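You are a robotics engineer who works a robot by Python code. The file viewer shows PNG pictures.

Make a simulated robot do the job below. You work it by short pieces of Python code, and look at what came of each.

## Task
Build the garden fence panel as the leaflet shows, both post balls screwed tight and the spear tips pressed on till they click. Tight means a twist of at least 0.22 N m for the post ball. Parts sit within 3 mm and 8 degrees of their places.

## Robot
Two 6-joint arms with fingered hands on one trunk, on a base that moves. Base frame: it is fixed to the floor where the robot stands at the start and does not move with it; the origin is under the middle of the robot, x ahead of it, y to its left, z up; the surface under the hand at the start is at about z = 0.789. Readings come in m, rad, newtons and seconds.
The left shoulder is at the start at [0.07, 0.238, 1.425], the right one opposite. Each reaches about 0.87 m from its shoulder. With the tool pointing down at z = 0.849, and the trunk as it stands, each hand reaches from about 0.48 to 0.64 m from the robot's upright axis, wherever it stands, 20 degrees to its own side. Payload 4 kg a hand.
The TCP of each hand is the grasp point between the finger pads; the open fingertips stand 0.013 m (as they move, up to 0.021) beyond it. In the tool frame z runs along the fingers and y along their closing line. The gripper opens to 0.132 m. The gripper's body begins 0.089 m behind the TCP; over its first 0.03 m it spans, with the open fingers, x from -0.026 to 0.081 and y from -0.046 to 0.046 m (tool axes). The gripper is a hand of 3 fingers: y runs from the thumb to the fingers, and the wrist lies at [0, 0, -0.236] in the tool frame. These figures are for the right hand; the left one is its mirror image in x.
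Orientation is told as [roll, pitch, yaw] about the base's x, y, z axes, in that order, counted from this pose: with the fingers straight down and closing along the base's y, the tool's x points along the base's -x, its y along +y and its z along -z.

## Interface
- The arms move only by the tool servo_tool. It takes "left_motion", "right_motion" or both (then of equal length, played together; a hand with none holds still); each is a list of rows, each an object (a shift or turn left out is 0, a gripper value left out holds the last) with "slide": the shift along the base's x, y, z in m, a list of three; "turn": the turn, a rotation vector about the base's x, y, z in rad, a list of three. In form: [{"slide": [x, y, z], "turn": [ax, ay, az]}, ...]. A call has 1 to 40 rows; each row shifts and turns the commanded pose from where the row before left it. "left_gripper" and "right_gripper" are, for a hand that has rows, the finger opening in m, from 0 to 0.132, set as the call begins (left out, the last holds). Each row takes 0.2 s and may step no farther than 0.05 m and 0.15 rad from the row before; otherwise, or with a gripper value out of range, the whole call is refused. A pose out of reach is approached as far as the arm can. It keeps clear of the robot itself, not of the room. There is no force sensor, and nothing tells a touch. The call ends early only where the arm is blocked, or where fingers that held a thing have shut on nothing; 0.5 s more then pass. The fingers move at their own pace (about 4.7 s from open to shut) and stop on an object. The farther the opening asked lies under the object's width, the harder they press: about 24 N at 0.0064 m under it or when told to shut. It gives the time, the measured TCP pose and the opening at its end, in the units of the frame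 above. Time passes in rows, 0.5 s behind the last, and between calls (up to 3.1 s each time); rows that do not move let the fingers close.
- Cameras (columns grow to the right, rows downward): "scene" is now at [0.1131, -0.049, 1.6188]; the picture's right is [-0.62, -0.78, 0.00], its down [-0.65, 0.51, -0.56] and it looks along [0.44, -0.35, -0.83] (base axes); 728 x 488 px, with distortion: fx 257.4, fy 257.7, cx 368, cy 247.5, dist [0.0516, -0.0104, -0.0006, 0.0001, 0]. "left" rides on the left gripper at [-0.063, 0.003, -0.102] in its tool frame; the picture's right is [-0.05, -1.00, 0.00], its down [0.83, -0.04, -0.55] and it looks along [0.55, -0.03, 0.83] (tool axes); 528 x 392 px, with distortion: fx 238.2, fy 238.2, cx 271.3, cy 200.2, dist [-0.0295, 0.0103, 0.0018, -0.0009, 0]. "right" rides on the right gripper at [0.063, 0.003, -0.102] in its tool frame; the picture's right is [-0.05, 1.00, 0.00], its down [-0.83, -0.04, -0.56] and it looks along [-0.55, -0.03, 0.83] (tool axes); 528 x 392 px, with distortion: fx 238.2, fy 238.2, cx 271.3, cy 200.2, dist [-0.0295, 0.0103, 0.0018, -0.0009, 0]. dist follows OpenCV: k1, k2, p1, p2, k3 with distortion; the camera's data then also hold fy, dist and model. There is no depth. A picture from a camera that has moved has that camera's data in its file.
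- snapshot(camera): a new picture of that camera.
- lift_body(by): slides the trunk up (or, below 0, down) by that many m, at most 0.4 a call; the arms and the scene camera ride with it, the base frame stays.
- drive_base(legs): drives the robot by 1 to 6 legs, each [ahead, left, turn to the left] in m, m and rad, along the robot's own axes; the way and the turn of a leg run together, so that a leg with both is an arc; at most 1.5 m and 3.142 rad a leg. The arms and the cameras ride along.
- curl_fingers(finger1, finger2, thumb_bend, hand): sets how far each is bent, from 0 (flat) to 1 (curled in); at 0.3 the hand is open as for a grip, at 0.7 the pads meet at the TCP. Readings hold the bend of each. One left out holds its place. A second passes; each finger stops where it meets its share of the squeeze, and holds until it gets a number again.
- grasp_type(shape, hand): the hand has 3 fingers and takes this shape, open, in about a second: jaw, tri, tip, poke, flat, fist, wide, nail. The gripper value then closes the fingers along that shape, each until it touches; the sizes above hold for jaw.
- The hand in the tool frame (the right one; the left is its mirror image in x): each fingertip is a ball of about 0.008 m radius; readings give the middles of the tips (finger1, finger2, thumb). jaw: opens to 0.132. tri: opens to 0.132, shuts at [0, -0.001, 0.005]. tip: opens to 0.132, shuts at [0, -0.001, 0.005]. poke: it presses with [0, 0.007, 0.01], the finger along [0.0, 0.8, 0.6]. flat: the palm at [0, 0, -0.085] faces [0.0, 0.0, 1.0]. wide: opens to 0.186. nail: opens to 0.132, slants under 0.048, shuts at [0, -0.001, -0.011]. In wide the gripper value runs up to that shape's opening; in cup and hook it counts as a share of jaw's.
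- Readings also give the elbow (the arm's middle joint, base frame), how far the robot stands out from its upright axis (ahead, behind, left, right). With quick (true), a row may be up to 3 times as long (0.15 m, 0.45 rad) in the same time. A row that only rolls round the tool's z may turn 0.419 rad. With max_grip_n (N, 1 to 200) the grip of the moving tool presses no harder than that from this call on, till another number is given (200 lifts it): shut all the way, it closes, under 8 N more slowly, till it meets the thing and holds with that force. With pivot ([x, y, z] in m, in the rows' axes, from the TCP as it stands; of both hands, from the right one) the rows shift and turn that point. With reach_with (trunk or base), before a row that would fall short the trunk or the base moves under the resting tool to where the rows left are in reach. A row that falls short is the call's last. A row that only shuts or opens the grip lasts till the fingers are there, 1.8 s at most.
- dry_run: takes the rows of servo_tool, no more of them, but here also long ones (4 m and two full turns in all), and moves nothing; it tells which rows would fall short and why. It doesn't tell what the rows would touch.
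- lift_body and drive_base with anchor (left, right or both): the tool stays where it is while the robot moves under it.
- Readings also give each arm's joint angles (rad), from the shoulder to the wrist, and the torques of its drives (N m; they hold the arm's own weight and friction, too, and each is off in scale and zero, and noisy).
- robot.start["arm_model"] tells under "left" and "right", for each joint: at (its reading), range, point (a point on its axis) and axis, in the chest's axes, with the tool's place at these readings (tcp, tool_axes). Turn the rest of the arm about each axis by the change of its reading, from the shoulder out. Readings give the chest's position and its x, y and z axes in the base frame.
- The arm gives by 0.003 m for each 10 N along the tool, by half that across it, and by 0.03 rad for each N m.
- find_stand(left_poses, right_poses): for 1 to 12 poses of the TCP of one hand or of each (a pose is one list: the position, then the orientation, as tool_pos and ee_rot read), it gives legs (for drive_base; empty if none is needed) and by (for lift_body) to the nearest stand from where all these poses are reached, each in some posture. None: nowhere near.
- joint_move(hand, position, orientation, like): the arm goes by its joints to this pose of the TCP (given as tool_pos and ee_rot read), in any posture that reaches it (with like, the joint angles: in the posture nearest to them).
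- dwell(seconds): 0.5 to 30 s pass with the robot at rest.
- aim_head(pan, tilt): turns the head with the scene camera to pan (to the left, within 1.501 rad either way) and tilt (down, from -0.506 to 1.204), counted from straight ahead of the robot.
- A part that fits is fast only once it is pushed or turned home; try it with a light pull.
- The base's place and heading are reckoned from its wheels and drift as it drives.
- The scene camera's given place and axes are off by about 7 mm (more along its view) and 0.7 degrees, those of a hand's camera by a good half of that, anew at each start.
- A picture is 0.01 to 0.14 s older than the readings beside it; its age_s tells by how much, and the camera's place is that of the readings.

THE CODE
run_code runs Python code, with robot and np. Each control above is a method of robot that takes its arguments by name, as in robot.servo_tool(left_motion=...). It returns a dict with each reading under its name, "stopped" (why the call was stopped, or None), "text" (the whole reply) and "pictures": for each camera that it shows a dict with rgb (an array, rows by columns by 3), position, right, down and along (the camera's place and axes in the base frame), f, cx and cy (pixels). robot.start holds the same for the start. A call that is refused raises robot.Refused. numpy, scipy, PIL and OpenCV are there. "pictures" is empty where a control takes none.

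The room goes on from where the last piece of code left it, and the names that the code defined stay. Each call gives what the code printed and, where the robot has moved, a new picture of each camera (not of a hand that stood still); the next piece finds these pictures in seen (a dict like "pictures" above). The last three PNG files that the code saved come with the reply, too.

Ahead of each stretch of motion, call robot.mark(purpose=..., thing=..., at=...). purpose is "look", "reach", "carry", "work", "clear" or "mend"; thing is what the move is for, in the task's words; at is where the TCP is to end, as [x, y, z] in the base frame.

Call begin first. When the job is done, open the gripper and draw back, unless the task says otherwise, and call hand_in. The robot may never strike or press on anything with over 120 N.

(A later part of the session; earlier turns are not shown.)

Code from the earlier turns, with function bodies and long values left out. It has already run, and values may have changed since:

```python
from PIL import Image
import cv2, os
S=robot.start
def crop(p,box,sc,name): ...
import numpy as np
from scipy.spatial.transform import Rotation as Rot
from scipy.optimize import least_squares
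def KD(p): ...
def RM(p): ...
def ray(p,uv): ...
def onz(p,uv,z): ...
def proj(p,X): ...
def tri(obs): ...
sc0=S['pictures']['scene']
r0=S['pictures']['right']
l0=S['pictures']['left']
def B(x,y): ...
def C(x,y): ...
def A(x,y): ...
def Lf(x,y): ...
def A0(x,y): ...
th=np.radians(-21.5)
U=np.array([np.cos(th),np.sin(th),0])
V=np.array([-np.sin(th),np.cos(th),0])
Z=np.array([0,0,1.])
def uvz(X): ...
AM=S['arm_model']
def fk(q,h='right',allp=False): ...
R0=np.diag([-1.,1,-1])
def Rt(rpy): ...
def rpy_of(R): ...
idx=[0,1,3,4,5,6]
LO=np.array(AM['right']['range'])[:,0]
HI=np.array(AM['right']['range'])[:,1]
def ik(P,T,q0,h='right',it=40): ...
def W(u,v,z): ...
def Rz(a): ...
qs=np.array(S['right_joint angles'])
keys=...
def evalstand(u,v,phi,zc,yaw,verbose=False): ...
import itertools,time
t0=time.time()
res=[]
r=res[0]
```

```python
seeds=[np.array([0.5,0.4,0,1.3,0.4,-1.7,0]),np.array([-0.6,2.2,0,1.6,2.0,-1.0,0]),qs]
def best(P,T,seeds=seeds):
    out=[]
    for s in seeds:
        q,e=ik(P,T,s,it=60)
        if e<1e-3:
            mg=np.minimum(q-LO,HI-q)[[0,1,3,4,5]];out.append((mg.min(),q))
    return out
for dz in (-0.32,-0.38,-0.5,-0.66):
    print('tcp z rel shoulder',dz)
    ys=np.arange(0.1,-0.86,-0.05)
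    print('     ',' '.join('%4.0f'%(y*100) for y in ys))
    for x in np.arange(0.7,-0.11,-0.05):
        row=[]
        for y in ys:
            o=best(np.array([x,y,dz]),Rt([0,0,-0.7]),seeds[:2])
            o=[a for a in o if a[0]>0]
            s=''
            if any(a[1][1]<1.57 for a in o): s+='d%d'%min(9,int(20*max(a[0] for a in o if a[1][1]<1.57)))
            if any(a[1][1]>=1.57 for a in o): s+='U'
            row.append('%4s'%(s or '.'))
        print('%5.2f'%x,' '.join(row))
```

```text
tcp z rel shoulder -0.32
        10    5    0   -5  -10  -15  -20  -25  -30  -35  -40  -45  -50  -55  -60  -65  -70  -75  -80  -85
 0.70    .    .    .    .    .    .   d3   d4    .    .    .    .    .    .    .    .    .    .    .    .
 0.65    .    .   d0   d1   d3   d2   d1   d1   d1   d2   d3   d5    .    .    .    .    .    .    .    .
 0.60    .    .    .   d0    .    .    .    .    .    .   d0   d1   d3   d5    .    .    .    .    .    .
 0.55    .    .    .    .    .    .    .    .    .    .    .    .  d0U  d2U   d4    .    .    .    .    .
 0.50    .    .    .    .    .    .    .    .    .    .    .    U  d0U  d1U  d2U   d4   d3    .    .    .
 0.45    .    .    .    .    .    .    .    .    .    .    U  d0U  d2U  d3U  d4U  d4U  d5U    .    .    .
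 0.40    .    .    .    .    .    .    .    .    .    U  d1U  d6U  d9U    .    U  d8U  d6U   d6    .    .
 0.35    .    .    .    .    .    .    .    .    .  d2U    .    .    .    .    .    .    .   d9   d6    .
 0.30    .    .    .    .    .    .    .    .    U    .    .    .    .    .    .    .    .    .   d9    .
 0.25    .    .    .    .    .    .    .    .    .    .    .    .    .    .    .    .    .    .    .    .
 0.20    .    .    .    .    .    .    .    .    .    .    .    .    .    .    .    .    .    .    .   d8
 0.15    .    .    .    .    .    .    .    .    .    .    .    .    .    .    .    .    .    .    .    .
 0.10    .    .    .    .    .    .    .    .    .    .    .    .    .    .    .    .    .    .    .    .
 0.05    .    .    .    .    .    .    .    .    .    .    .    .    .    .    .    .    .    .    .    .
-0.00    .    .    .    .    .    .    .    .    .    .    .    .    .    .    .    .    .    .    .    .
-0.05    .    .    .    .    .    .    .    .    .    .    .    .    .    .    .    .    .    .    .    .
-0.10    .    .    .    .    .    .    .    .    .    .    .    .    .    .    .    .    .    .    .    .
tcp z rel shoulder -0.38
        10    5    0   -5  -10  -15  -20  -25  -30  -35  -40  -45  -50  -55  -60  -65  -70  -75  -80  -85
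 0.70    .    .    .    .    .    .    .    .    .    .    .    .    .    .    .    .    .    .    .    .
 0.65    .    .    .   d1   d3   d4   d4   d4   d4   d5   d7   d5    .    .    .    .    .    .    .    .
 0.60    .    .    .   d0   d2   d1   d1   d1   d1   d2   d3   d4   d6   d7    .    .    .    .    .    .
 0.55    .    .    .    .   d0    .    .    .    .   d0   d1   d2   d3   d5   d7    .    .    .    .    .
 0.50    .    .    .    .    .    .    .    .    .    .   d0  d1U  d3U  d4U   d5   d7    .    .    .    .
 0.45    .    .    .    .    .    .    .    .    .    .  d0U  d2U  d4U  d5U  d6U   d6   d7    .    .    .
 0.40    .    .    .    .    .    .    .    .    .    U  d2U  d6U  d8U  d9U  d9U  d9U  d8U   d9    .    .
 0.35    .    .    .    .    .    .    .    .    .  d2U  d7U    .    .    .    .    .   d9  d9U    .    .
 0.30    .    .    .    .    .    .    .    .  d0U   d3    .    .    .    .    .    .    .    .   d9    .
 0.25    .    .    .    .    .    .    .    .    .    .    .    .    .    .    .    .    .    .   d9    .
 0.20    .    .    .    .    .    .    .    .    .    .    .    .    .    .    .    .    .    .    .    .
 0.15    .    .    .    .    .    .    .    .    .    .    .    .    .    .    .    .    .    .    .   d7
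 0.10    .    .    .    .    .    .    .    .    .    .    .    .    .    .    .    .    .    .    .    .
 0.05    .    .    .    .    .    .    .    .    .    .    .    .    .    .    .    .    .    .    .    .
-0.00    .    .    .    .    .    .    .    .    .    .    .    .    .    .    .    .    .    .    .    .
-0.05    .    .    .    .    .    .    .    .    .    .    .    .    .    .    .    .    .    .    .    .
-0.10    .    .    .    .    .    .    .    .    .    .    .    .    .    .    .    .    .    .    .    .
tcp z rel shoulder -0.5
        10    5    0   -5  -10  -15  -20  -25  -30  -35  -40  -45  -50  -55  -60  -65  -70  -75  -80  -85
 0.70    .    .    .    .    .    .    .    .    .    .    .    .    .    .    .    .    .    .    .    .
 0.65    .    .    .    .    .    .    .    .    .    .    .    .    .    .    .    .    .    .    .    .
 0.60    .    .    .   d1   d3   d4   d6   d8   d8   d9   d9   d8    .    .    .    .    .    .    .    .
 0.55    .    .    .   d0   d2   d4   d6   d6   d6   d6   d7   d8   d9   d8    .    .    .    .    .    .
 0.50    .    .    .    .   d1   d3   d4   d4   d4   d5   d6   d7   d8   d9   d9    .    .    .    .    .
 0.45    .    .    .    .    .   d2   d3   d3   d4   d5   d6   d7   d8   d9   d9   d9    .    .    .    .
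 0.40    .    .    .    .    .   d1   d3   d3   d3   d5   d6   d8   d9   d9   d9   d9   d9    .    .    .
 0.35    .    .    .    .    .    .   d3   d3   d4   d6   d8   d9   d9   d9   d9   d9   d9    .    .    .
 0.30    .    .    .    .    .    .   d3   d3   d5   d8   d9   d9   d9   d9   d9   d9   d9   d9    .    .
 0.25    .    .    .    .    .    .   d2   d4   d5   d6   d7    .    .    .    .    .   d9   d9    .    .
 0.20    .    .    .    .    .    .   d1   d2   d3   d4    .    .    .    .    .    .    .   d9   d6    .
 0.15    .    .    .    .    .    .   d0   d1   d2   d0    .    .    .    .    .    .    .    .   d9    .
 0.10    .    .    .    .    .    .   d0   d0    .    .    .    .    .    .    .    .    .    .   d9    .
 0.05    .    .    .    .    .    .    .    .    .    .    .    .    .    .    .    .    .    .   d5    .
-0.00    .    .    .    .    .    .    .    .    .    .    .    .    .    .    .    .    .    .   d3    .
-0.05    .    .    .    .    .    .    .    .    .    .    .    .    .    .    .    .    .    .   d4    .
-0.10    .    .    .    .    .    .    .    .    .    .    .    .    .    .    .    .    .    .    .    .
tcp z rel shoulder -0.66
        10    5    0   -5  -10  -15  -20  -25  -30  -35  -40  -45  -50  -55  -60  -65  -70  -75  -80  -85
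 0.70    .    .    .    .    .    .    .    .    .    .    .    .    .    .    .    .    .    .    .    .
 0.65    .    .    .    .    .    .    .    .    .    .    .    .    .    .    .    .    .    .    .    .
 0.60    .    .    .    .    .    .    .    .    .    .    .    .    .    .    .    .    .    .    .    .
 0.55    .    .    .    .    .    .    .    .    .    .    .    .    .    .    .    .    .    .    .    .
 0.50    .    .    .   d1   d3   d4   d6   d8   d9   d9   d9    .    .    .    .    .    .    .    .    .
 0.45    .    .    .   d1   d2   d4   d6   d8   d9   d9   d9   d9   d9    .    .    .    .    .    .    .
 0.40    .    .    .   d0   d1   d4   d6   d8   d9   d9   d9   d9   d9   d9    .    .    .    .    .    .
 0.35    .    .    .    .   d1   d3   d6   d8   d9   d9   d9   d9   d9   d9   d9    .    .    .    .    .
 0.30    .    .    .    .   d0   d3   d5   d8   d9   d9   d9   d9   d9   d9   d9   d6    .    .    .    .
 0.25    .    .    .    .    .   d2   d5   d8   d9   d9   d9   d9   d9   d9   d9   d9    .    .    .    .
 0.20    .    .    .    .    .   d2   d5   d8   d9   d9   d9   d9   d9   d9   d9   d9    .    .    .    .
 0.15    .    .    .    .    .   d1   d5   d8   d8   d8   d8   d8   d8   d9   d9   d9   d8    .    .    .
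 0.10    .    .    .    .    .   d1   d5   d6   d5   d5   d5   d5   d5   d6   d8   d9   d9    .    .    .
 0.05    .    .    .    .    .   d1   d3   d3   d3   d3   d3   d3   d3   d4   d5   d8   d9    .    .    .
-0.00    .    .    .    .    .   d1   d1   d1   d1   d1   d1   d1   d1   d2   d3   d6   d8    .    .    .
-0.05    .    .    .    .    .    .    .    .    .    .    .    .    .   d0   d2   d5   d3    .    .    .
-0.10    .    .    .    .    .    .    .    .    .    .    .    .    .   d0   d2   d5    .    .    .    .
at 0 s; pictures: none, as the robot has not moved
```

```python
m=AM['right'];Pj=np.array(m['point']);Aj=np.array(m['axis']);at=np.array(m['at'])
def rotv(a,ang,X):
    a=a/np.linalg.norm(a);c=np.cos(ang)[:,None];s=np.sin(ang)[:,None]
    return X*c+np.cross(a,X)*s+np.outer(X@a,a)*(1-c)
g0,g1,g3=[a.ravel() for a in np.meshgrid(np.arange(-1.15,1.8,.012),np.arange(-.4,1.57,.012),np.arange(.3,2.51,.02),indexing='ij')]
Xw=np.tile(Pj[5],(len(g0),1));Ax=np.tile(Aj[4],(len(g0),1))
for i,g in ((3,g3),(1,g1),(0,g0)):
    Xw=rotv(Aj[i],g-at[i],Xw-Pj[i])+Pj[i];Ax=rotv(Aj[i],g-at[i],Ax)
q5=np.arccos(np.clip(-Ax[:,2],-1,1))
mg=np.min([2.007-q5,g1+.401,(1.57-g1)*.5,(g3-.4)*.5,2.513-g3,g0+1.15],axis=0)
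from scipy.spatial import cKDTree
keep=(mg>-.05)&(Xw[:,2]<0.05)
tree=cKDTree(Xw[keep]);mgk=mg[keep]
gx,gy,gz=np.meshgrid(np.arange(-.3,.76,.01),np.arange(-.9,.2,.01),np.arange(-.6,0.05,.01),indexing='ij')
d,i=tree.query(np.c_[gx.ravel(),gy.ravel(),gz.ravel()],distance_upper_bound=.007)
G=np.where(np.isfinite(d),mgk[np.minimum(i,len(mgk)-1)],-.2).reshape(gx.shape)
def marg(P):
    ii=np.round((P+[0,0,.236]-[-.3,-.9,-.6])/.01).astype(int);ok=((ii>=0)&(ii<G.shape)).all(-1);ii=np.clip(ii,0,np.array(G.shape)-1)
    return np.where(ok,G[ii[...,0],ii[...,1],ii[...,2]],-.2)
grp={'bar1':(.69,-.16,.975,1.05),'bar3':(.69,-.27,.975,1.05),'scr1':(.605,-.15,.91,.97),'sun':(.605,-.33,.91,.97),'ball':(.68,-.42,.83,.9),'ball1':(.68,-.355,.83,.9),'tip1':(.525,-.135,.83,.9),'tip3':(.525,-.25,.83,.9),'rail':(.45,-.275,.82,.92),'hR':(.825,.185,.98,1.13),'hM':(.825,.26,.98,1.14),'hL':(.825,.335,.98,1.13),'pR':(.825,.11,.99,1.05),'pL':(.825,.41,.99,1.05)}
GP=np.array([[W(a,b,c),W(a,b,d)] for a,b,c,d in grp.values()])
zs=np.arange(1.22,1.491,.03)
res=[]
for u,v,phi in itertools.product(np.arange(.1,.42,.02),np.arange(-.1,.45,.02),np.arange(-10,70,5)):
    Rb=Rz(th+np.radians(phi))
    M=np.array([marg((GP-W(u,v,z))@Rb).min(1) for z in zs])
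    res.append((M.max(0).min(),M.min(1).max(),u,v,phi,M))
res.sort(key=lambda r:-r[0])
for r in res[:15]:print(np.round(r[:5],2))
print(list(grp));print(np.round(np.c_[zs,res[0][5]],2))
res2=sorted(res,key=lambda r:-r[1])
for r in res2[:5]:print(np.round(r[:5],2))
```

```text
[-0.04 -0.2   0.2   0.3  10.  ]
[ -0.2  -0.2   0.1  -0.1 -10. ]
[-0.2 -0.2  0.1 -0.1 -5. ]
[-0.2 -0.2  0.1 -0.1  0. ]
[-0.2 -0.2  0.1 -0.1  5. ]
[-0.2 -0.2  0.1 -0.1 10. ]
[-0.2 -0.2  0.1 -0.1 15. ]
[-0.2 -0.2  0.1 -0.1 20. ]
[-0.2 -0.2  0.1 -0.1 25. ]
[-0.2 -0.2  0.1 -0.1 30. ]
[-0.2 -0.2  0.1 -0.1 35. ]
[-0.2 -0.2  0.1 -0.1 40. ]
[-0.2 -0.2  0.1 -0.1 45. ]
[-0.2 -0.2  0.1 -0.1 50. ]
[-0.2 -0.2  0.1 -0.1 55. ]
['bar1', 'bar3', 'scr1', 'sun', 'ball', 'ball1', 'tip1', 'tip3', 'rail', 'hR', 'hM', 'hL', 'pR', 'pL']
[[ 1.22 -0.2  -0.2  -0.2  -0.2  -0.04  0.08 -0.2  -0.2  -0.2  -0.2  -0.2  -0.2  -0.2  -0.2 ]
 [ 1.25 -0.2  -0.2  -0.2  -0.2  -0.2   0.13 -0.2  -0.2  -0.2  -0.2  -0.2  -0.2  -0.2  -0.2 ]
 [ 1.28 -0.2  -0.2  -0.2  -0.2  -0.2   0.17 -0.2  -0.2  -0.2  -0.2  -0.2  -0.2  -0.2  -0.2 ]
 [ 1.31 -0.2  -0.2  -0.2  -0.2  -0.2   0.13 -0.2  -0.2  -0.2  -0.2  -0.2  -0.2  -0.2  -0.2 ]
 [ 1.34 -0.2  -0.2  -0.2  -0.2  -0.2   0.02 -0.2  -0.2  -0.2  -0.2  -0.2  -0.2  -0.2  -0.2 ]
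 [ 1.37  0.   -0.2  -0.2  -0.2  -0.2  -0.2  -0.2  -0.2  -0.2  -0.2  -0.2  -0.2  -0.2  -0.2 ]
 [ 1.4   0.1   0.04 -0.2  -0.2  -0.2  -0.2  -0.2  -0.2  -0.2  -0.2  -0.2  -0.03 -0.04 -0.2 ]
 [ 1.43  0.17  0.11 -0.2   0.   -0.2  -0.2   0.08 -0.2  -0.2  -0.2  -0.2   0.03  0.04 -0.04]
 [ 1.46  0.22  0.17  0.14  0.14 -0.2  -0.2   0.23  0.12 -0.2  -0.04 -0.03  0.07  0.1  -0.2 ]
 [ 1.49  0.27  0.22  0.25  0.19 -0.2  -0.2   0.32  0.24  0.    0.01  0.05 -0.04  0.19 -0.2 ]]
[-0.04 -0.2   0.2   0.3  10.  ]
[ -0.2  -0.2   0.1  -0.1 -10. ]
[-0.2 -0.2  0.1 -0.1 -5. ]
[-0.2 -0.2  0.1 -0.1  0. ]
[-0.2 -0.2  0.1 -0.1  5. ]
at 0 s; pictures: none, as the robot has not moved
```

```python
names=list(grp)
def sub(ns,k=5,same=False):
    ii=[names.index(n) for n in ns]
    rr=sorted([((r[5][:,ii].min(1).max() if same else r[5][:,ii].max(0).min()),r[2],r[3],r[4],zs[r[5][:,ii].argmax(0)]) for r in res],key=lambda a:-a[0])
    print(ns,same)
    for r in rr[:k]:print('  ',np.round(r[:4],2),r[4])
sub(['bar1','bar3','scr1','sun','hR','hM','hL'],8)
sub(['bar1','bar3','scr1','sun','hR','hM','hL'],8,True)
sub(['bar1','bar3','scr1','sun','hR','hM','hL','rail','tip1','tip3'],8)
sub(['ball','pR']);sub(['ball1','pL']);sub(['hR','hM','hL','pL','pR'],5,True)
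sub(['ball','ball1','pR','pL'])
for n in names: sub([n],1)
```

```text
['bar1', 'bar3', 'scr1', 'sun', 'hR', 'hM', 'hL'] False
   [0.07 0.18 0.42 5.  ] [1.43 1.25 1.49 1.22 1.49 1.49 1.46]
   [ 0.07  0.16  0.4  10.  ] [1.46 1.28 1.49 1.25 1.49 1.49 1.46]
   [0.06 0.2  0.42 0.  ] [1.46 1.28 1.46 1.22 1.49 1.49 1.46]
   [0.06 0.2  0.4  0.  ] [1.46 1.34 1.49 1.25 1.49 1.49 1.46]
   [0.06 0.18 0.38 5.  ] [1.46 1.34 1.49 1.34 1.49 1.49 1.43]
   [ 0.06  0.16  0.32 15.  ] [1.49 1.46 1.49 1.46 1.49 1.49 1.43]
   [ 0.06  0.16  0.38 10.  ] [1.46 1.34 1.49 1.34 1.49 1.49 1.43]
   [0.05 0.18 0.4  5.  ] [1.43 1.31 1.49 1.28 1.49 1.49 1.43]
['bar1', 'bar3', 'scr1', 'sun', 'hR', 'hM', 'hL'] True
   [-0.    0.22  0.34  5.  ] [1.49 1.46 1.49 1.43 1.49 1.49 1.49]
   [-0.    0.18  0.3  15.  ] [1.49 1.49 1.49 1.49 1.49 1.49 1.46]
   [-0.    0.22  0.32  5.  ] [1.49 1.46 1.49 1.46 1.49 1.49 1.46]
   [-0.    0.18  0.32 15.  ] [1.49 1.49 1.49 1.46 1.49 1.49 1.46]
   [-0.01  0.2   0.32 10.  ] [1.49 1.49 1.49 1.46 1.49 1.49 1.46]
   [-0.01  0.16  0.28 20.  ] [1.49 1.49 1.49 1.49 1.49 1.49 1.46]
   [-0.01  0.16  0.3  20.  ] [1.49 1.49 1.49 1.49 1.49 1.49 1.46]
   [-0.01  0.2   0.34 10.  ] [1.49 1.46 1.49 1.46 1.49 1.49 1.49]
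['bar1', 'bar3', 'scr1', 'sun', 'hR', 'hM', 'hL', 'rail', 'tip1', 'tip3'] False
   [0.06 0.2  0.42 0.  ] [1.46 1.28 1.46 1.22 1.49 1.49 1.46 1.43 1.46 1.4 ]
   [0.06 0.2  0.4  0.  ] [1.46 1.34 1.49 1.25 1.49 1.49 1.46 1.46 1.49 1.43]
   [0.06 0.18 0.38 5.  ] [1.46 1.34 1.49 1.34 1.49 1.49 1.43 1.46 1.49 1.43]
   [ 0.06  0.16  0.38 10.  ] [1.46 1.34 1.49 1.34 1.49 1.49 1.43 1.46 1.49 1.43]
   [0.05 0.18 0.42 5.  ] [1.43 1.25 1.49 1.22 1.49 1.49 1.46 1.43 1.49 1.4 ]
   [0.05 0.18 0.4  5.  ] [1.43 1.31 1.49 1.28 1.49 1.49 1.43 1.46 1.49 1.43]
   [0.05 0.18 0.36 5.  ] [1.49 1.37 1.49 1.37 1.49 1.49 1.43 1.49 1.49 1.46]
   [0.05 0.18 0.34 5.  ] [1.49 1.4  1.49 1.4  1.49 1.46 1.4  1.49 1.49 1.46]
['ball', 'pR'] False
   [ 0.24  0.2   0.02 25.  ] [1.49 1.49]
   [ 0.24  0.18  0.   30.  ] [1.49 1.49]
   [ 0.24  0.2   0.06 20.  ] [1.46 1.49]
   [ 0.23  0.18  0.02 30.  ] [1.49 1.49]
   [ 0.23  0.2   0.04 25.  ] [1.49 1.49]
['ball1', 'pL'] False
   [ 0.14  0.22  0.2  30.  ] [1.46 1.43]
   [ 0.14  0.22  0.16 35.  ] [1.49 1.43]
   [ 0.13  0.22  0.16 30.  ] [1.49 1.37]
   [ 0.13  0.2   0.14 35.  ] [1.49 1.34]
   [ 0.12  0.24  0.18 30.  ] [1.49 1.43]
['hR', 'hM', 'hL', 'pL', 'pR'] True
   [ 0.14  0.1   0.44 40.  ] [1.49 1.49 1.49 1.49 1.49]
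   [ 0.14  0.1   0.42 40.  ] [1.49 1.49 1.49 1.49 1.49]
   [ 0.12  0.1   0.34 45.  ] [1.49 1.49 1.49 1.49 1.49]
   [ 0.12  0.1   0.4  40.  ] [1.49 1.49 1.49 1.49 1.49]
   [ 0.12  0.1   0.42 35.  ] [1.49 1.49 1.49 1.46 1.43]
['ball', 'ball1', 'pR', 'pL'] False
   [ 0.1   0.22  0.1  35.  ] [1.49 1.49 1.49 1.31]
   [ 0.09  0.22  0.14 30.  ] [1.46 1.49 1.49 1.31]
   [ 0.09  0.2   0.16 30.  ] [1.43 1.46 1.49 1.31]
   [ 0.08  0.2   0.2  25.  ] [1.4  1.43 1.49 1.31]
   [ 0.08  0.2   0.12 35.  ] [1.46 1.49 1.49 1.28]
['bar1'] False
   [ 0.36  0.1   0.18 20.  ] [1.49]
['bar3'] False
   [ 0.36  0.3   0.3  -5.  ] [1.49]
['scr1'] False
   [ 0.46  0.22  0.12 15.  ] [1.49]
['sun'] False
   [ 0.46  0.22 -0.06 15.  ] [1.49]
['ball'] False
   [ 0.58  0.4  -0.08  0.  ] [1.49]
['ball1'] False
   [ 0.58  0.32 -0.1  15.  ] [1.49]
['tip1'] False
   [ 0.58  0.1  -0.02 35.  ] [1.49]
['tip3'] False
   [0.58 0.22 0.06 5.  ] [1.49]
['rail'] False
   [ 0.55  0.1  -0.02 15.  ] [1.49]
['hR'] False
   [ 0.27  0.12  0.08 60.  ] [1.49]
['hM'] False
   [ 0.26  0.12  0.1  65.  ] [1.49]
['hL'] False
   [ 0.27  0.12  0.42 45.  ] [1.49]
['pR'] False
   [ 0.36  0.12  0.06 55.  ] [1.49]
['pL'] False
   [ 0.36  0.12  0.36 55.  ] [1.49]
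at 0 s; pictures: none, as the robot has not moved
```

```python
from PIL import ImageDraw
def zoom(p,box,sc,name,pts=None,lines=None,gamma=1.0,step=10):
    a=p['rgb'] if isinstance(p,dict) else p
    if gamma!=1: a=(255*(a/255.)**gamma).astype(np.uint8)
    box=[int(b) for b in box]
    im=Image.fromarray(a).crop(box).resize((int((box[2]-box[0])*sc),int((box[3]-box[1])*sc)),Image.BICUBIC)
    d=ImageDraw.Draw(im);f=lambda q:((q[0]+.5-box[0])*sc,(q[1]+.5-box[1])*sc)
    for x in range(-(-box[0]//step)*step,box[2],step):
        X=f((x,0))[0];d.line([X,0,X,7],fill='yellow');d.text((X+2,7),str(x),fill='yellow')
    for y in range(-(-box[1]//step)*step,box[3],step):
        Y=f((0,y))[1];d.line([0,Y,7,Y],fill='yellow');d.text((9,Y-5),str(y),fill='yellow')
    for q in (pts if pts is not None else []):
        X,Y=f(q);d.line([X-4,Y,X+4,Y],fill='red');d.line([X,Y-4,X,Y+4],fill='red')
    for L in (lines or []):
        d.line([f(q) for q in L],fill=(255,0,255))
    if name: im.save(name)
    return im
zoom(r0,(110,110,330,250),6,'a.png')
zoom(r0,(110,10,370,130),5,'b.png')
zoom(r0,(170,200,410,370),6,'c.png')
```

```text
at 0 s; pictures: a.png, b.png, c.png
```

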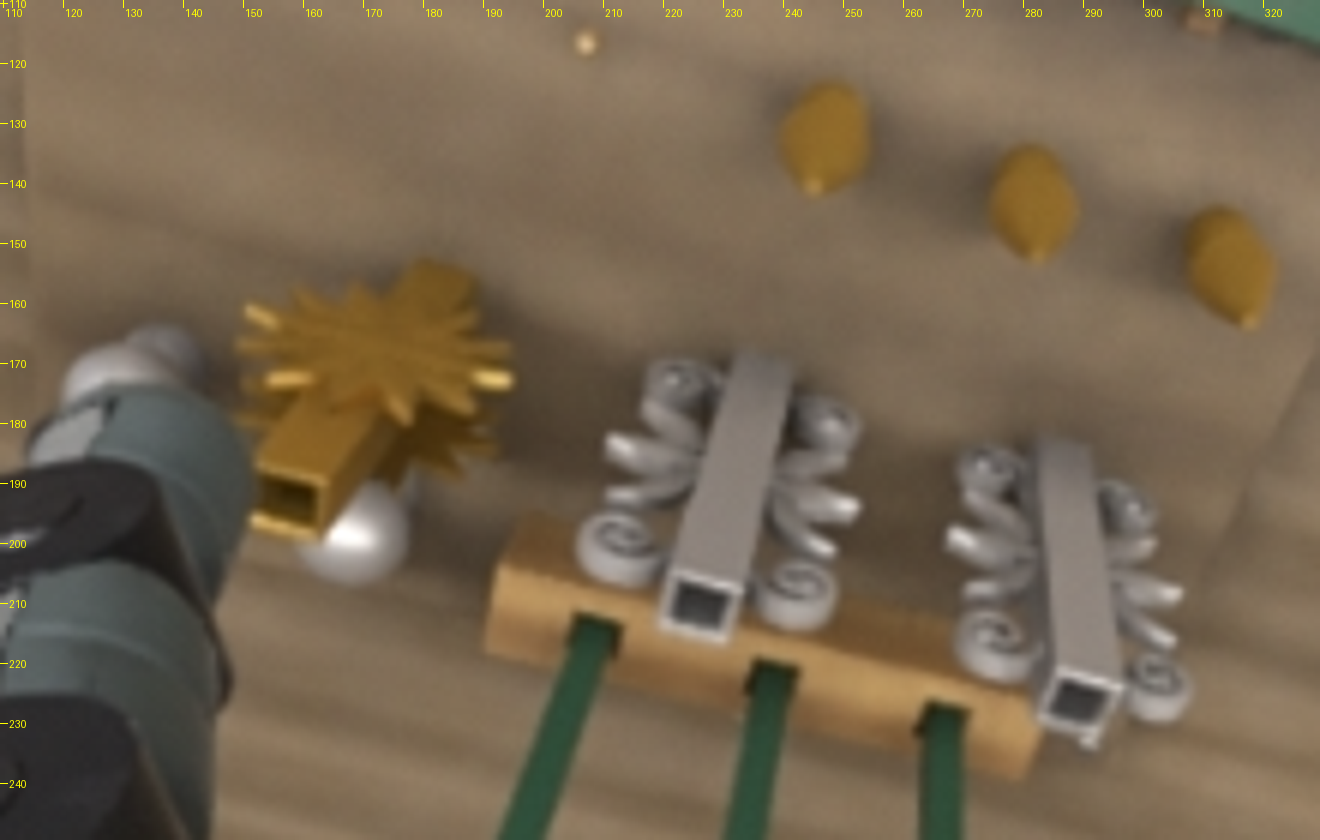

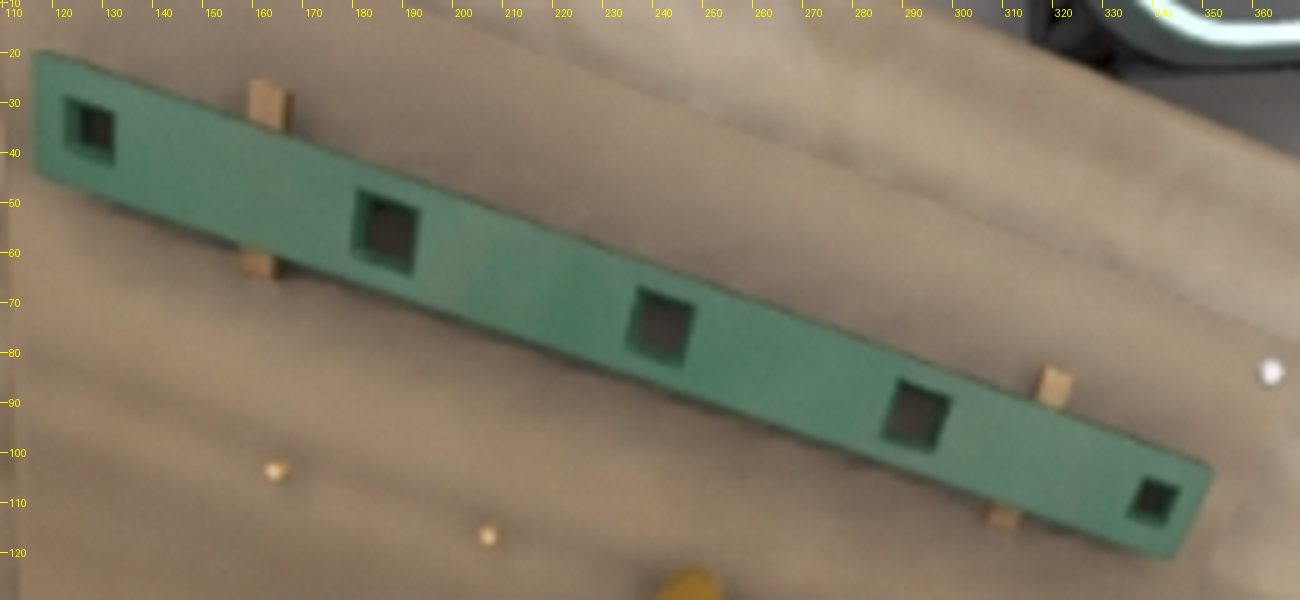

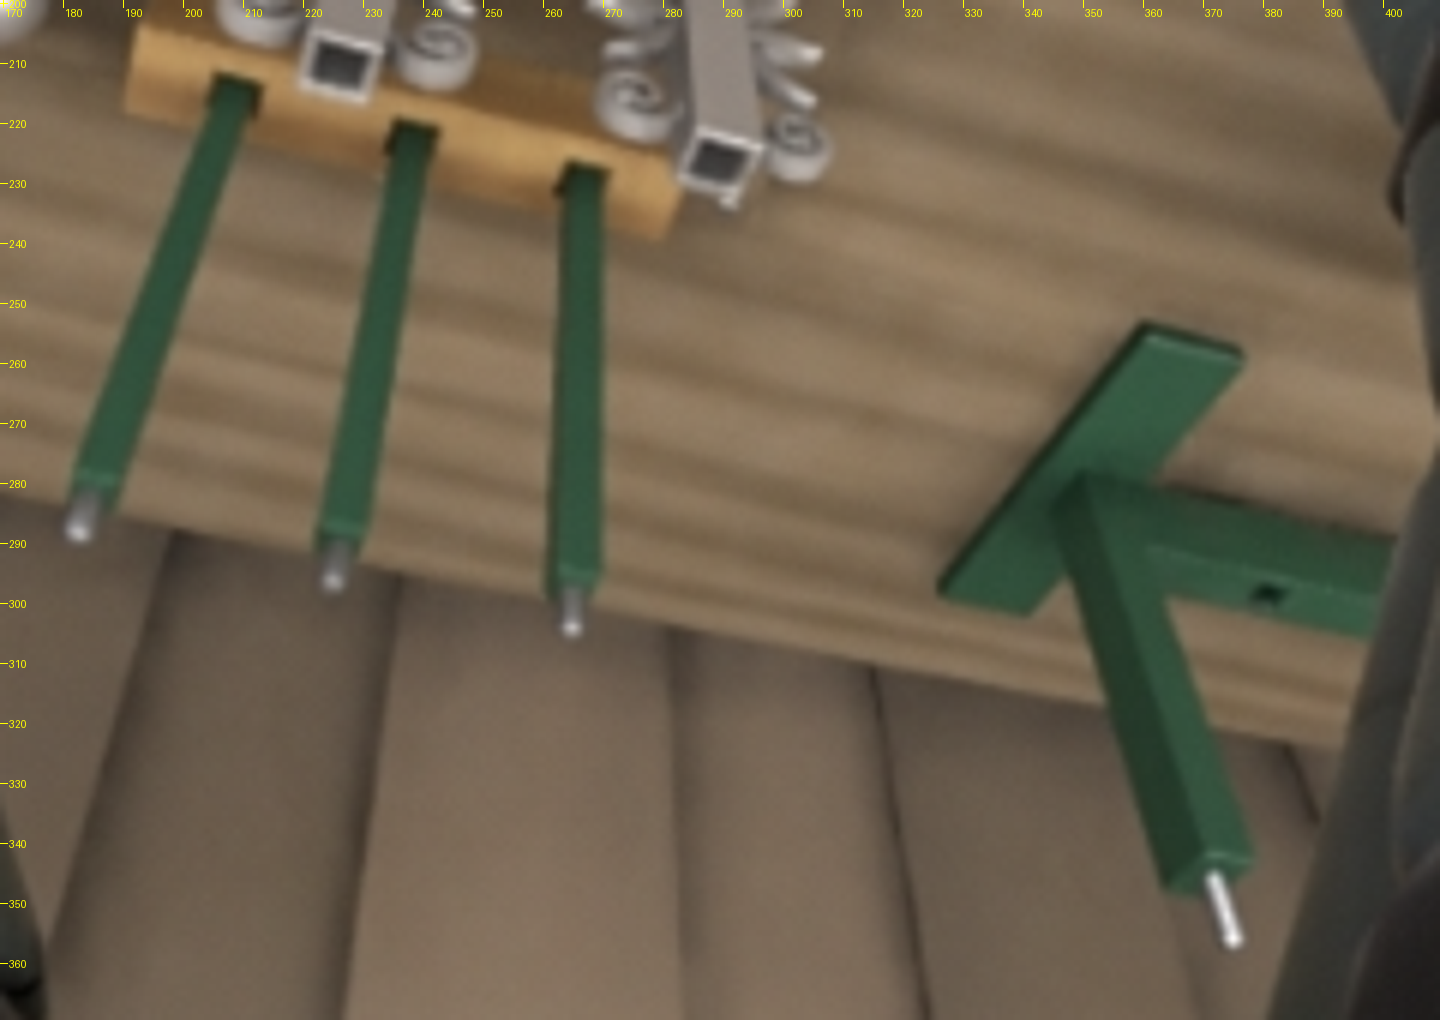

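```python
def adj(p,dx):
    q=dict(p);M=RM(p);q['position']=p['position']+M@dx[:3];M=M@cv2.Rodrigues(np.array(dx[3:6],float))[0]
    q['right'],q['down'],q['along']=M.T;return q
obs0={'rh1':(B(331,765),(340.3,109.7),'rail'),'rh2':(B(464,723),(292.8,92.6),'rail'),'rh3':(B(592,684),(241.7,74.7),'rail'),'rh4':(B(719,646),(186.7,55.7),'rail'),'rh5':(B(842,609),(127.5,35.6),'rail'),
'b1t':(B(252,203),(264.7,303.8),'bt'),'b2t':(B(356,175),(224.9,295.9),'bt'),'b3t':(B(453,150),(182.6,287.4),'bt'),
'scr1':(B(287,410),(289.3,226.5),'orn'),'screw':(B(312,868),(363.8,83.9),'board'),'screw2':(B(158,410),(291,233),'board'),
'peg1':(B(592,568),(207.1,116.7),'peg'),'peg2':(B(698,537),(164.4,103.7),'peg'),
'studR':(A(933,152),(375,356),'stud'),'f1':(A(1119,548),(360.6,254.5),'foot'),'f2':(A(1022,567),(377,259.2),'foot'),'f3':(A(1070,266),(326.5,298.6),'foot'),'hR':(A(858,404),(380.8,299),'hole')}
kz=sorted({o[2] for o in obs0.values()});on=list(obs0)
def unpack(x): return x[:6],x[6:12],dict(zip(kz,x[12:12+len(kz)])),x[12+len(kz):].reshape(-1,2)
def resf(x):
    a,b,zz,xy=unpack(x);s=adj(sc0,a);r=adj(r0,b);o=[]
    for n,p in zip(on,xy):
        X=np.r_[p,zz[obs0[n][2]]];o+=list((proj(s,X)-obs0[n][0])/.4)+list((proj(r,X)-obs0[n][1])/.3)
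    o+=list(a[:3]/.006)+list(a[3:]/.009)+list(b[:3]/.003)+list(b[3:]/.005)+[(zz['board']-.794)/.003]
    return np.array(o)
x0=np.r_[np.zeros(12),[.85]*len(kz),np.array([tri([(sc0,o[0]),(r0,o[1])])[0][:2] for o in obs0.values()]).ravel()]
so=least_squares(resf,x0,loss='soft_l1');a,b,zz,xy=unpack(so.x);print(a,b,zz,np.round(resf(so.x),1))
for n,p in zip(on,xy):print(n,p,uvz(np.r_[p,zz[obs0[n][2]]]))
sA=adj(sc0,a);rA=adj(r0,b)
for n,uv,z in [('hL',A(510,478),zz['hole']),('hM',A(688,439),zz['hole']),('studL',A(120,312),zz['stud'])]:print(n,uvz(onz(sA,uv,z)))
for n,uv,z in [('scr2',(226.2,210.4),zz['orn']),('sun',(157.5,193.5),zz['orn']),('ball1',(168.5,198.5),.82),('ball2',(129,175),.82),('tip1',(314.7,155),.825),('tip2',(281.8,144),.825),('tip3',(247,133),.825),('scr1 bottom',(287,185),.792)]:print(n,uvz(onz(rA,uv,z)))
print([uvz(onz(sA,A0(1018,107),z)) for z in (1.02,1.04,1.06)],uvz(onz(sA,A0(1210,597),.79)),uvz(onz(sA,A0(327,905),.79)))
```

```text
[-0.0017 -0.0029  0.0039 -0.0036 -0.0079  0.0067] [ 0.0003 -0.0002 -0.002   0.0001 -0.0016 -0.0027] {'board': np.float64(0.7929527127794692), 'bt': np.float64(0.9956290218373429), 'foot': np.float64(0.7976880021077049), 'hole': np.float64(0.8345790414294042), 'orn': np.float64(0.9193411269217057), 'peg': np.float64(0.7902693229577378), 'rail': np.float64(0.8174048656763109), 'stud': np.float64(0.9806345056535968)} [-0.2 -0.3  0.  -0.1 -0.2  0.2 -0.1  0.   0.1  0.1  0.   0.  -0.2 -0.1 -0.  -0.  -0.  -0.3  0.  -0.1  0.3 -1.6  0.2 -0.2 -0.6  0.  -0.1 -0.1  0.4
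  0.5  0.   0.2  0.   0.3 -0.   0.1 -0.1 -0.2  0.  -0.1  0.3  1.2 -0.   0.4  0.3  0.1  0.1  0.1 -0.3  0.1 -0.1 -0.   0.1 -0.4  0.1 -0.1  0.6 -0.3
  0.3  0.1  0.   0.6 -0.1  0.2 -0.7  1.  -0.5  0.  -0.  -0.9  0.2 -0.3 -0.3 -0.5  0.6 -0.4 -0.9  0.7  0.1 -0.1 -0.7  0.  -0.3 -0.5 -0.3]
rh1 [ 0.3781 -0.2766] [ 0.4532 -0.1188  0.8174]
rh2 [ 0.3502 -0.3502] [ 0.4542 -0.1975  0.8174]
rh3 [ 0.3225 -0.4236] [ 0.4553 -0.2759  0.8174]
rh4 [ 0.2946 -0.4973] [ 0.4563 -0.3547  0.8174]
rh5 [ 0.2668 -0.5712] [ 0.4576 -0.4337  0.8174]
b1t [ 0.6036 -0.4039] [ 0.7096 -0.1546  0.9956]
b2t [ 0.5822 -0.4591] [ 0.71   -0.2138  0.9956]
b3t [ 0.5611 -0.5143] [ 0.7106 -0.2729  0.9956]
scr1 [ 0.5234 -0.3631] [ 0.6201 -0.1461  0.9193]
screw [ 0.3462 -0.2373] [ 0.4091 -0.0939  0.793 ]
screw2 [ 0.6488 -0.3527] [ 0.733  -0.0904  0.793 ]
peg1 [ 0.3853 -0.4925] [ 0.539  -0.317   0.7903]
peg2 [ 0.3606 -0.5588] [ 0.5403 -0.3877  0.7903]
studR [ 0.8146 -0.1977] [0.8303 0.1146 0.9806]
f1 [ 0.7208 -0.1858] [0.7387 0.0913 0.7977]
f2 [ 0.7394 -0.1431] [0.7404 0.1378 0.7977]
f3 [ 0.893  -0.2543] [0.924  0.0907 0.7977]
hR [ 0.8466 -0.1251] [0.8336 0.1938 0.8346]
hL [0.8348 0.3504 0.8346]
hM [0.834  0.2717 0.8346]
studL [0.8334 0.4289 0.9806]
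scr2 [ 0.6212 -0.2441  0.9193]
sun [ 0.6236 -0.3419  0.9193]
ball1 [ 0.7052 -0.3547  0.82  ]
ball2 [ 0.6763 -0.4279  0.82  ]
tip1 [ 0.5325 -0.1278  0.825 ]
tip2 [ 0.5322 -0.1868  0.825 ]
tip3 [ 0.5329 -0.2458  0.825 ]
scr1 bottom [ 0.6192 -0.143   0.792 ]
[array([0.6004, 0.146 , 1.02  ]), array([0.5846, 0.141 , 1.04  ]), array([0.5688, 0.1359, 1.06  ])] [0.4311 0.1339 0.79  ] [0.4156 0.5475 0.79  ]
at 0 s; pictures: none, as the robot has not moved
```

```python
mg=np.min([2.007-q5,g1+.17,(1.57-g1)*.5,(g3-.35)*.4,2.513-g3,g0+1.15],axis=0)
keep=(mg>-.05)&(Xw[:,2]<0.05)
tree=cKDTree(Xw[keep]);mgk=mg[keep]
def marg(P):
    d,i=tree.query((P+[0,0,.236]).reshape(-1,3),distance_upper_bound=.006,workers=-1)
    return np.where(np.isfinite(d),mgk[np.minimum(i,len(mgk)-1)],-.2).reshape(P.shape[:-1])
grp={'bar1':(.71,-.155,.955,1.02),'bar3':(.71,-.273,.955,1.02),'scr1':(.62,-.146,.895,.96),'scr2':(.62,-.244,.895,.96),'sun':(.623,-.342,.90,.96),'ball':(.676,-.428,.82,.88),'ball1':(.705,-.355,.82,.88),'tip1':(.532,-.128,.82,.88),'tip3':(.532,-.246,.82,.88),'rail':(.455,-.276,.815,.9),'hR':(.834,.194,.96,1.115),'hM':(.834,.272,.96,1.125),'hL':(.834,.35,.96,1.115),'pR':(.834,.115,.995,1.04),'pL':(.834,.429,.995,1.04),'tL':(.834,.35,1.0,1.05),'tR':(.834,.194,1.0,1.05)}
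names=list(grp)
GP=np.array([[W(a,b,c),W(a,b,d)] for a,b,c,d in grp.values()])
zs=np.arange(1.31,1.491,.03)
st=list(itertools.product(np.arange(.14,.40,.02),np.arange(0.,.45,.02),np.arange(-10,55,5)))
PP=np.array([[(GP-W(u,v,z))@Rz(th+np.radians(phi)) for z in zs] for u,v,phi in st])
MM=marg(PP).min(-1)
res=[(M.max(0).min(),M.min(1).max(),*s,M) for s,M in zip(st,MM)]
sub(names,6)
sub(['bar1','bar3','scr1','scr2','sun','hR','hM','hL'],8)
sub(['bar1','bar3','scr1','scr2','sun','hR','hM','hL'],8,True)
sub(['ball','ball1','pR','pL','tL','tR','tip1','tip3','rail'],8)
sub(['ball','ball1','pR','pL','tL','tR','tip1','tip3','rail'],8,True)
```

```text
['bar1', 'bar3', 'scr1', 'scr2', 'sun', 'ball', 'ball1', 'tip1', 'tip3', 'rail', 'hR', 'hM', 'hL', 'pR', 'pL', 'tL', 'tR'] False
   [ -0.2    0.14   0.   -10.  ] [1.31 1.49 1.31 1.49 1.46 1.31 1.31 1.31 1.49 1.49 1.31 1.31 1.31 1.31 1.31 1.31 1.31]
   [-0.2   0.14  0.   -5.  ] [1.31 1.46 1.31 1.49 1.49 1.34 1.34 1.31 1.49 1.43 1.31 1.31 1.31 1.31 1.31 1.31 1.31]
   [-0.2   0.14  0.    0.  ] [1.49 1.49 1.31 1.46 1.49 1.34 1.34 1.31 1.4  1.43 1.31 1.31 1.31 1.31 1.31 1.31 1.31]
   [-0.2   0.14  0.    5.  ] [1.46 1.49 1.49 1.49 1.49 1.34 1.37 1.49 1.43 1.46 1.31 1.31 1.31 1.31 1.31 1.31 1.31]
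   [-0.2   0.14  0.   10.  ] [1.49 1.49 1.46 1.49 1.49 1.34 1.37 1.49 1.46 1.46 1.31 1.31 1.31 1.31 1.31 1.31 1.31]
   [-0.2   0.14  0.   15.  ] [1.49 1.49 1.49 1.49 1.49 1.37 1.37 1.46 1.46 1.49 1.31 1.31 1.31 1.31 1.31 1.31 1.31]
['bar1', 'bar3', 'scr1', 'scr2', 'sun', 'hR', 'hM', 'hL'] False
   [ 0.06  0.18  0.36 15.  ] [1.49 1.37 1.49 1.46 1.37 1.49 1.49 1.46]
   [ 0.05  0.14  0.3  25.  ] [1.49 1.46 1.49 1.49 1.43 1.49 1.49 1.43]
   [ 0.05  0.14  0.32 20.  ] [1.49 1.4  1.49 1.49 1.4  1.49 1.46 1.4 ]
   [ 0.05  0.16  0.3  20.  ] [1.49 1.46 1.49 1.49 1.43 1.49 1.49 1.43]
   [ 0.05  0.14  0.28 20.  ] [1.49 1.43 1.49 1.49 1.43 1.46 1.43 1.34]
   [ 0.04  0.14  0.34 15.  ] [1.43 1.31 1.49 1.46 1.34 1.46 1.43 1.37]
   [ 0.04  0.16  0.36 15.  ] [1.46 1.31 1.49 1.46 1.34 1.49 1.46 1.43]
   [ 0.04  0.14  0.26 25.  ] [1.49 1.49 1.49 1.49 1.46 1.49 1.46 1.37]
['bar1', 'bar3', 'scr1', 'scr2', 'sun', 'hR', 'hM', 'hL'] True
   [-0.   0.2  0.3 20. ] [1.49 1.49 1.49 1.49 1.46 1.49 1.49 1.49]
   [-0.02  0.18  0.3  20.  ] [1.49 1.49 1.49 1.49 1.46 1.49 1.49 1.46]
   [-0.02  0.18  0.32 15.  ] [1.49 1.43 1.49 1.49 1.43 1.49 1.49 1.43]
   [-0.04  0.2   0.32 15.  ] [1.49 1.46 1.49 1.49 1.43 1.49 1.49 1.43]
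   [-0.05  0.22  0.32 15.  ] [1.49 1.49 1.49 1.49 1.46 1.49 1.49 1.49]
   [ -0.2    0.14   0.   -10.  ] [1.31 1.49 1.31 1.49 1.46 1.31 1.31 1.31]
   [-0.2   0.14  0.   -5.  ] [1.31 1.46 1.31 1.49 1.49 1.31 1.31 1.31]
   [-0.2   0.14  0.    0.  ] [1.49 1.49 1.31 1.46 1.49 1.31 1.31 1.31]
['ball', 'ball1', 'pR', 'pL', 'tL', 'tR', 'tip1', 'tip3', 'rail'] False
   [ -0.2    0.14   0.   -10.  ] [1.31 1.31 1.31 1.31 1.31 1.31 1.31 1.49 1.49]
   [-0.2   0.14  0.   -5.  ] [1.34 1.34 1.31 1.31 1.31 1.31 1.31 1.49 1.43]
   [-0.2   0.14  0.    0.  ] [1.34 1.34 1.31 1.31 1.31 1.31 1.31 1.4  1.43]
   [-0.2   0.14  0.    5.  ] [1.34 1.37 1.31 1.31 1.31 1.31 1.49 1.43 1.46]
   [-0.2   0.14  0.   10.  ] [1.34 1.37 1.31 1.31 1.31 1.31 1.49 1.46 1.46]
   [-0.2   0.14  0.   15.  ] [1.37 1.37 1.31 1.31 1.31 1.31 1.46 1.46 1.49]
   [-0.2   0.14  0.   20.  ] [1.4  1.37 1.31 1.31 1.31 1.31 1.4  1.46 1.49]
   [-0.2   0.14  0.   25.  ] [1.43 1.4  1.37 1.31 1.31 1.31 1.43 1.49 1.49]
['ball', 'ball1', 'pR', 'pL', 'tL', 'tR', 'tip1', 'tip3', 'rail'] True
   [ -0.2    0.14   0.   -10.  ] [1.31 1.31 1.31 1.31 1.31 1.31 1.31 1.49 1.49]
   [-0.2   0.14  0.   -5.  ] [1.34 1.34 1.31 1.31 1.31 1.31 1.31 1.49 1.43]
   [-0.2   0.14  0.    0.  ] [1.34 1.34 1.31 1.31 1.31 1.31 1.31 1.4  1.43]
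   [-0.2   0.14  0.    5.  ] [1.34 1.37 1.31 1.31 1.31 1.31 1.49 1.43 1.46]
   [-0.2   0.14  0.   10.  ] [1.34 1.37 1.31 1.31 1.31 1.31 1.49 1.46 1.46]
   [-0.2   0.14  0.   15.  ] [1.37 1.37 1.31 1.31 1.31 1.31 1.46 1.46 1.49]
   [-0.2   0.14  0.   20.  ] [1.4  1.37 1.31 1.31 1.31 1.31 1.4  1.46 1.49]
   [-0.2   0.14  0.   25.  ] [1.43 1.4  1.37 1.31 1.31 1.31 1.43 1.49 1.49]
at 0 s; pictures: none, as the robot has not moved
```

```python
st=list(itertools.product(np.arange(.0,.26,.02),np.arange(-.25,.5,.02),np.arange(20,56,5)))
sta=np.array(st)
PP=np.array([(GP-W(u,v,1.485))@Rz(th+np.radians(phi)) for u,v,phi in st])
MM=marg(PP).min(-1)
kit=[names.index(n) for n in ['bar1','bar3','scr1','scr2','sun','ball','ball1','tip1','tip3','rail']];fr=[names.index(n) for n in ['hR','hM','hL','pR','pL']]
for phi in (30,35,40,45):
  for nm,ii in (('kit',kit),('frame',fr),('holes',fr[:3])):
    s=sta[:,2]==phi;mm=MM[s][:,ii].min(1);o=np.argsort(-mm)[:9]
    print(phi,nm,[tuple(np.round([sta[s][j,0],sta[s][j,1],mm[j]],2).tolist()) for j in o])
```

```text
30 kit [(0.12, -0.07, 0.18), (0.12, -0.05, 0.18), (0.14, -0.07, 0.17), (0.12, -0.09, 0.16), (0.14, -0.05, 0.16), (0.16, -0.07, 0.16), (0.1, -0.11, 0.15), (0.1, -0.09, 0.15), (0.1, -0.07, 0.15)]
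30 frame [(0.12, 0.43, 0.11), (0.12, 0.45, 0.11), (0.14, 0.49, 0.1), (0.12, 0.47, 0.1), (0.12, 0.41, 0.1), (0.14, 0.47, 0.09), (0.12, 0.49, 0.08), (0.16, 0.49, 0.07), (0.14, 0.45, 0.07)]
30 holes [(0.12, 0.47, 0.12), (0.12, 0.49, 0.12), (0.12, 0.43, 0.11), (0.12, 0.45, 0.11), (0.14, 0.49, 0.1), (0.12, 0.41, 0.1), (0.12, 0.39, 0.09), (0.14, 0.47, 0.09), (0.12, 0.37, 0.08)]
35 kit [(0.1, -0.11, 0.2), (0.1, -0.13, 0.19), (0.12, -0.11, 0.18), (0.1, -0.09, 0.18), (0.14, -0.11, 0.17), (0.12, -0.13, 0.16), (0.08, -0.15, 0.16), (0.12, -0.09, 0.16), (0.08, -0.13, 0.16)]
35 frame [(0.14, 0.49, 0.15), (0.12, 0.47, 0.14), (0.12, 0.45, 0.13), (0.14, 0.47, 0.13), (0.16, 0.47, 0.12), (0.12, 0.43, 0.12), (0.1, 0.43, 0.12), (0.12, 0.39, 0.11), (0.12, 0.49, 0.11)]
35 holes [(0.12, 0.49, 0.16), (0.14, 0.49, 0.15), (0.12, 0.47, 0.14), (0.12, 0.45, 0.13), (0.14, 0.47, 0.13), (0.16, 0.47, 0.12), (0.12, 0.43, 0.12), (0.1, 0.43, 0.12), (0.12, 0.39, 0.11)]
40 kit [(0.08, -0.15, 0.2), (0.08, -0.17, 0.2), (0.1, -0.15, 0.19), (0.1, -0.17, 0.19), (0.08, -0.19, 0.19), (0.08, -0.13, 0.17), (0.12, -0.15, 0.17), (0.12, -0.17, 0.15), (0.1, -0.19, 0.15)]
40 frame [(0.12, 0.43, 0.16), (0.1, 0.43, 0.16), (0.1, 0.41, 0.15), (0.1, 0.39, 0.14), (0.12, 0.41, 0.13), (0.1, 0.37, 0.13), (0.12, 0.45, 0.13), (0.1, 0.45, 0.12), (0.14, 0.41, 0.12)]
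40 holes [(0.1, 0.43, 0.17), (0.12, 0.43, 0.16), (0.1, 0.45, 0.16), (0.1, 0.41, 0.15), (0.1, 0.37, 0.14), (0.1, 0.39, 0.14), (0.12, 0.41, 0.13), (0.1, 0.35, 0.13), (0.12, 0.45, 0.13)]
45 kit [(0.08, -0.21, 0.23), (0.1, -0.21, 0.2), (0.08, -0.23, 0.19), (0.06, -0.23, 0.19), (0.08, -0.19, 0.18), (0.06, -0.21, 0.18), (0.06, -0.25, 0.18), (0.06, -0.19, 0.17), (0.08, -0.25, 0.17)]
45 frame [(0.1, 0.37, 0.16), (0.1, 0.35, 0.15), (0.08, 0.39, 0.14), (0.12, 0.35, 0.13), (0.1, 0.33, 0.13), (0.08, 0.41, 0.12), (0.12, 0.33, 0.12), (0.1, 0.39, 0.11), (0.12, 0.31, 0.11)]
45 holes [(0.1, 0.37, 0.16), (0.1, 0.35, 0.15), (0.1, 0.33, 0.15), (0.08, 0.39, 0.14), (0.1, 0.31, 0.14), (0.12, 0.35, 0.13), (0.08, 0.37, 0.13), (0.1, 0.29, 0.12), (0.08, 0.41, 0.12)]
at 0 s; pictures: none, as the robot has not moved
```

```python
import pickle
LOG=[];last=dict(S)
def upd(r,tag=''):
    global last
    last={**last,**{k:v for k,v in r.items() if k!='pictures'}};LOG.append((tag,r))
    p=np.array(last['right_tool_pos']);b=last['robot x, y, heading']
    print(f"[{len(LOG)-1}]{tag} t={last['t']} stop={r['stopped']} uvz={uvz(p)} rot={np.array(last['right_ee_rot'])} w={last['right_width']} base={uvz([b[0],b[1],0])[:2]},{np.degrees(b[2]-th):.2f} chest z={last['chest position'][2]}\n    q={last['right_joint angles']} tq={last['right_joint torques']} bend={last['right_bend']}")
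    return r
def leg_to(u,v,phi):
    x,y,h=last['robot x, y, heading'];d=(Rz(h).T@(W(u,v,0)-[x,y,0]))[:2];a=th+np.radians(phi)-h
    if abs(a)>1e-6: d=np.linalg.solve(np.array([[np.sin(a),np.cos(a)-1],[1-np.cos(a),np.sin(a)]])/a,d)
    return [float(d[0]),float(d[1]),float(a)]
for v in (-.15,-.1,-.05,0):
    print(v,dict(zip(names,np.round(marg((GP-W(.1,v,1.49))@Rz(th+np.radians(45))).min(1),2).tolist())))
robot.mark(purpose='reach',thing='first bar in the rack',at=W(.71,-.155,.952).tolist())
upd(robot.lift_body(by=0.064),'lift')
PIC={'s0':sc0,'r0':r0}
def snap(name,cam='right'):
    PIC[name]=robot.snapshot(camera=cam)['pictures'][cam];return PIC[name]
snap('r1')
r=upd(robot.drive_base(legs=[leg_to(.10,-.10,45)]),'drive');print(r['text'])
```

```text
-0.15 {'bar1': 0.31, 'bar3': 0.19, 'scr1': 0.38, 'scr2': 0.34, 'sun': 0.0, 'ball': 0.26, 'ball1': 0.24, 'tip1': 0.31, 'tip3': 0.5, 'rail': 0.34, 'hR': -0.2, 'hM': -0.2, 'hL': -0.2, 'pR': -0.2, 'pL': -0.2, 'tL': -0.2, 'tR': -0.2}
-0.1 {'bar1': 0.36, 'bar3': -0.2, 'scr1': 0.45, 'scr2': 0.2, 'sun': -0.2, 'ball': 0.2, 'ball1': 0.21, 'tip1': 0.42, 'tip3': 0.43, 'rail': 0.18, 'hR': -0.2, 'hM': -0.2, 'hL': -0.2, 'pR': -0.2, 'pL': -0.2, 'tL': -0.2, 'tR': -0.2}
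-0.05 {'bar1': 0.24, 'bar3': -0.2, 'scr1': 0.34, 'scr2': 0.0, 'sun': -0.2, 'ball': 0.12, 'ball1': 0.16, 'tip1': 0.5, 'tip3': 0.31, 'rail': 0.02, 'hR': -0.2, 'hM': -0.2, 'hL': -0.2, 'pR': -0.2, 'pL': -0.2, 'tL': -0.2, 'tR': -0.2}
0 {'bar1': 0.0, 'bar3': -0.2, 'scr1': 0.2, 'scr2': -0.2, 'sun': -0.2, 'ball': -0.2, 'ball1': 0.07, 'tip1': 0.46, 'tip3': 0.18, 'rail': -0.2, 'hR': -0.2, 'hM': -0.2, 'hL': -0.2, 'pR': 0.08, 'pL': -0.2, 'tL': -0.2, 'tR': -0.2}
[0]lift t=1.3 stop=None uvz=[ 0.4659 -0.2273  1.1592] rot=[0.    0.002 0.   ] w=0.1322 base=[ 0.0024 -0.0008],21.73 chest z=1.49
    q=[-0.269, 1.47, 0.0, 2.257, 1.323, -1.426, -0.88] tq=[5.92, 12.24, 0.3, 1.86, 0.0, -0.1, -0.02] bend=[0.3, 0.3, 0.3]
[1]drive t=3.5 stop=None uvz=[ 0.6121 -0.1255  1.1597] rot=[0.004 0.004 0.405] w=0.1322 base=[ 0.0926 -0.0991],44.53 chest z=1.4883
    q=[-0.269, 1.47, 0.0, 2.258, 1.323, -1.426, -0.88] tq=[4.72, 12.13, 0.22, 2.0, 0.02, 0.06, 0.0] bend=[0.3, 0.3, 0.3]
t: 3.5
left_tool_pos: [0.4588, 0.3037, 1.0024]
left_ee_rot: [0.003, 0.002, 0.405]
left_width: 0.132
left_shape: jaw
left_bend: [0.3, 0.3, 0.3]
left_fingertips: [[-0.0121, 0.0733, 0.0052], [0.0113, 0.0736, 0.0049], [0.0, -0.0752, 0.004]]
left_joint angles: [0.417, -0.002, 0.0, 1.346, -0.002, -1.763, 1.571]
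left_joint torques: [15.95, 1.77, 0.64, 6.25, 0.02, 0.01, 0.04]
left_elbow: [0.1674, 0.1805, 1.2072]
right_tool_pos: [0.5235, -0.3411, 1.1597]
right_ee_rot: [0.004, 0.004, 0.405]
right_width: 0.1322
right_shape: jaw
right_bend: [0.3, 0.3, 0.3]
right_fingertips: [[0.012, 0.074, 0.0049], [-0.0117, 0.0741, 0.0043], [-0.0003, -0.0748, 0.004]]
right_joint angles: [-0.269, 1.47, 0.0, 2.258, 1.323, -1.426, -0.88]
right_joint torques: [4.72, 12.13, 0.22, 2.0, 0.02, 0.06, 0.0]
right_elbow: [0.3527, -0.602, 1.4488]
trunk travel left (down, up): [-0.935, 0.005]
robot x, y, heading: [0.0498, -0.1261, 0.402]
stands out: [0.633, 0.269, 0.319, 0.631]
chest position: [0.0548, -0.1269, 1.4883]
chest axes: [[0.9192, 0.3937, -0.0026], [-0.3937, 0.9192, 0.0018], [0.0031, -0.0007, 1.0]]
head pan, tilt: [-0.674, 0.969]
at 4 s; pictures: scene, right, left
```

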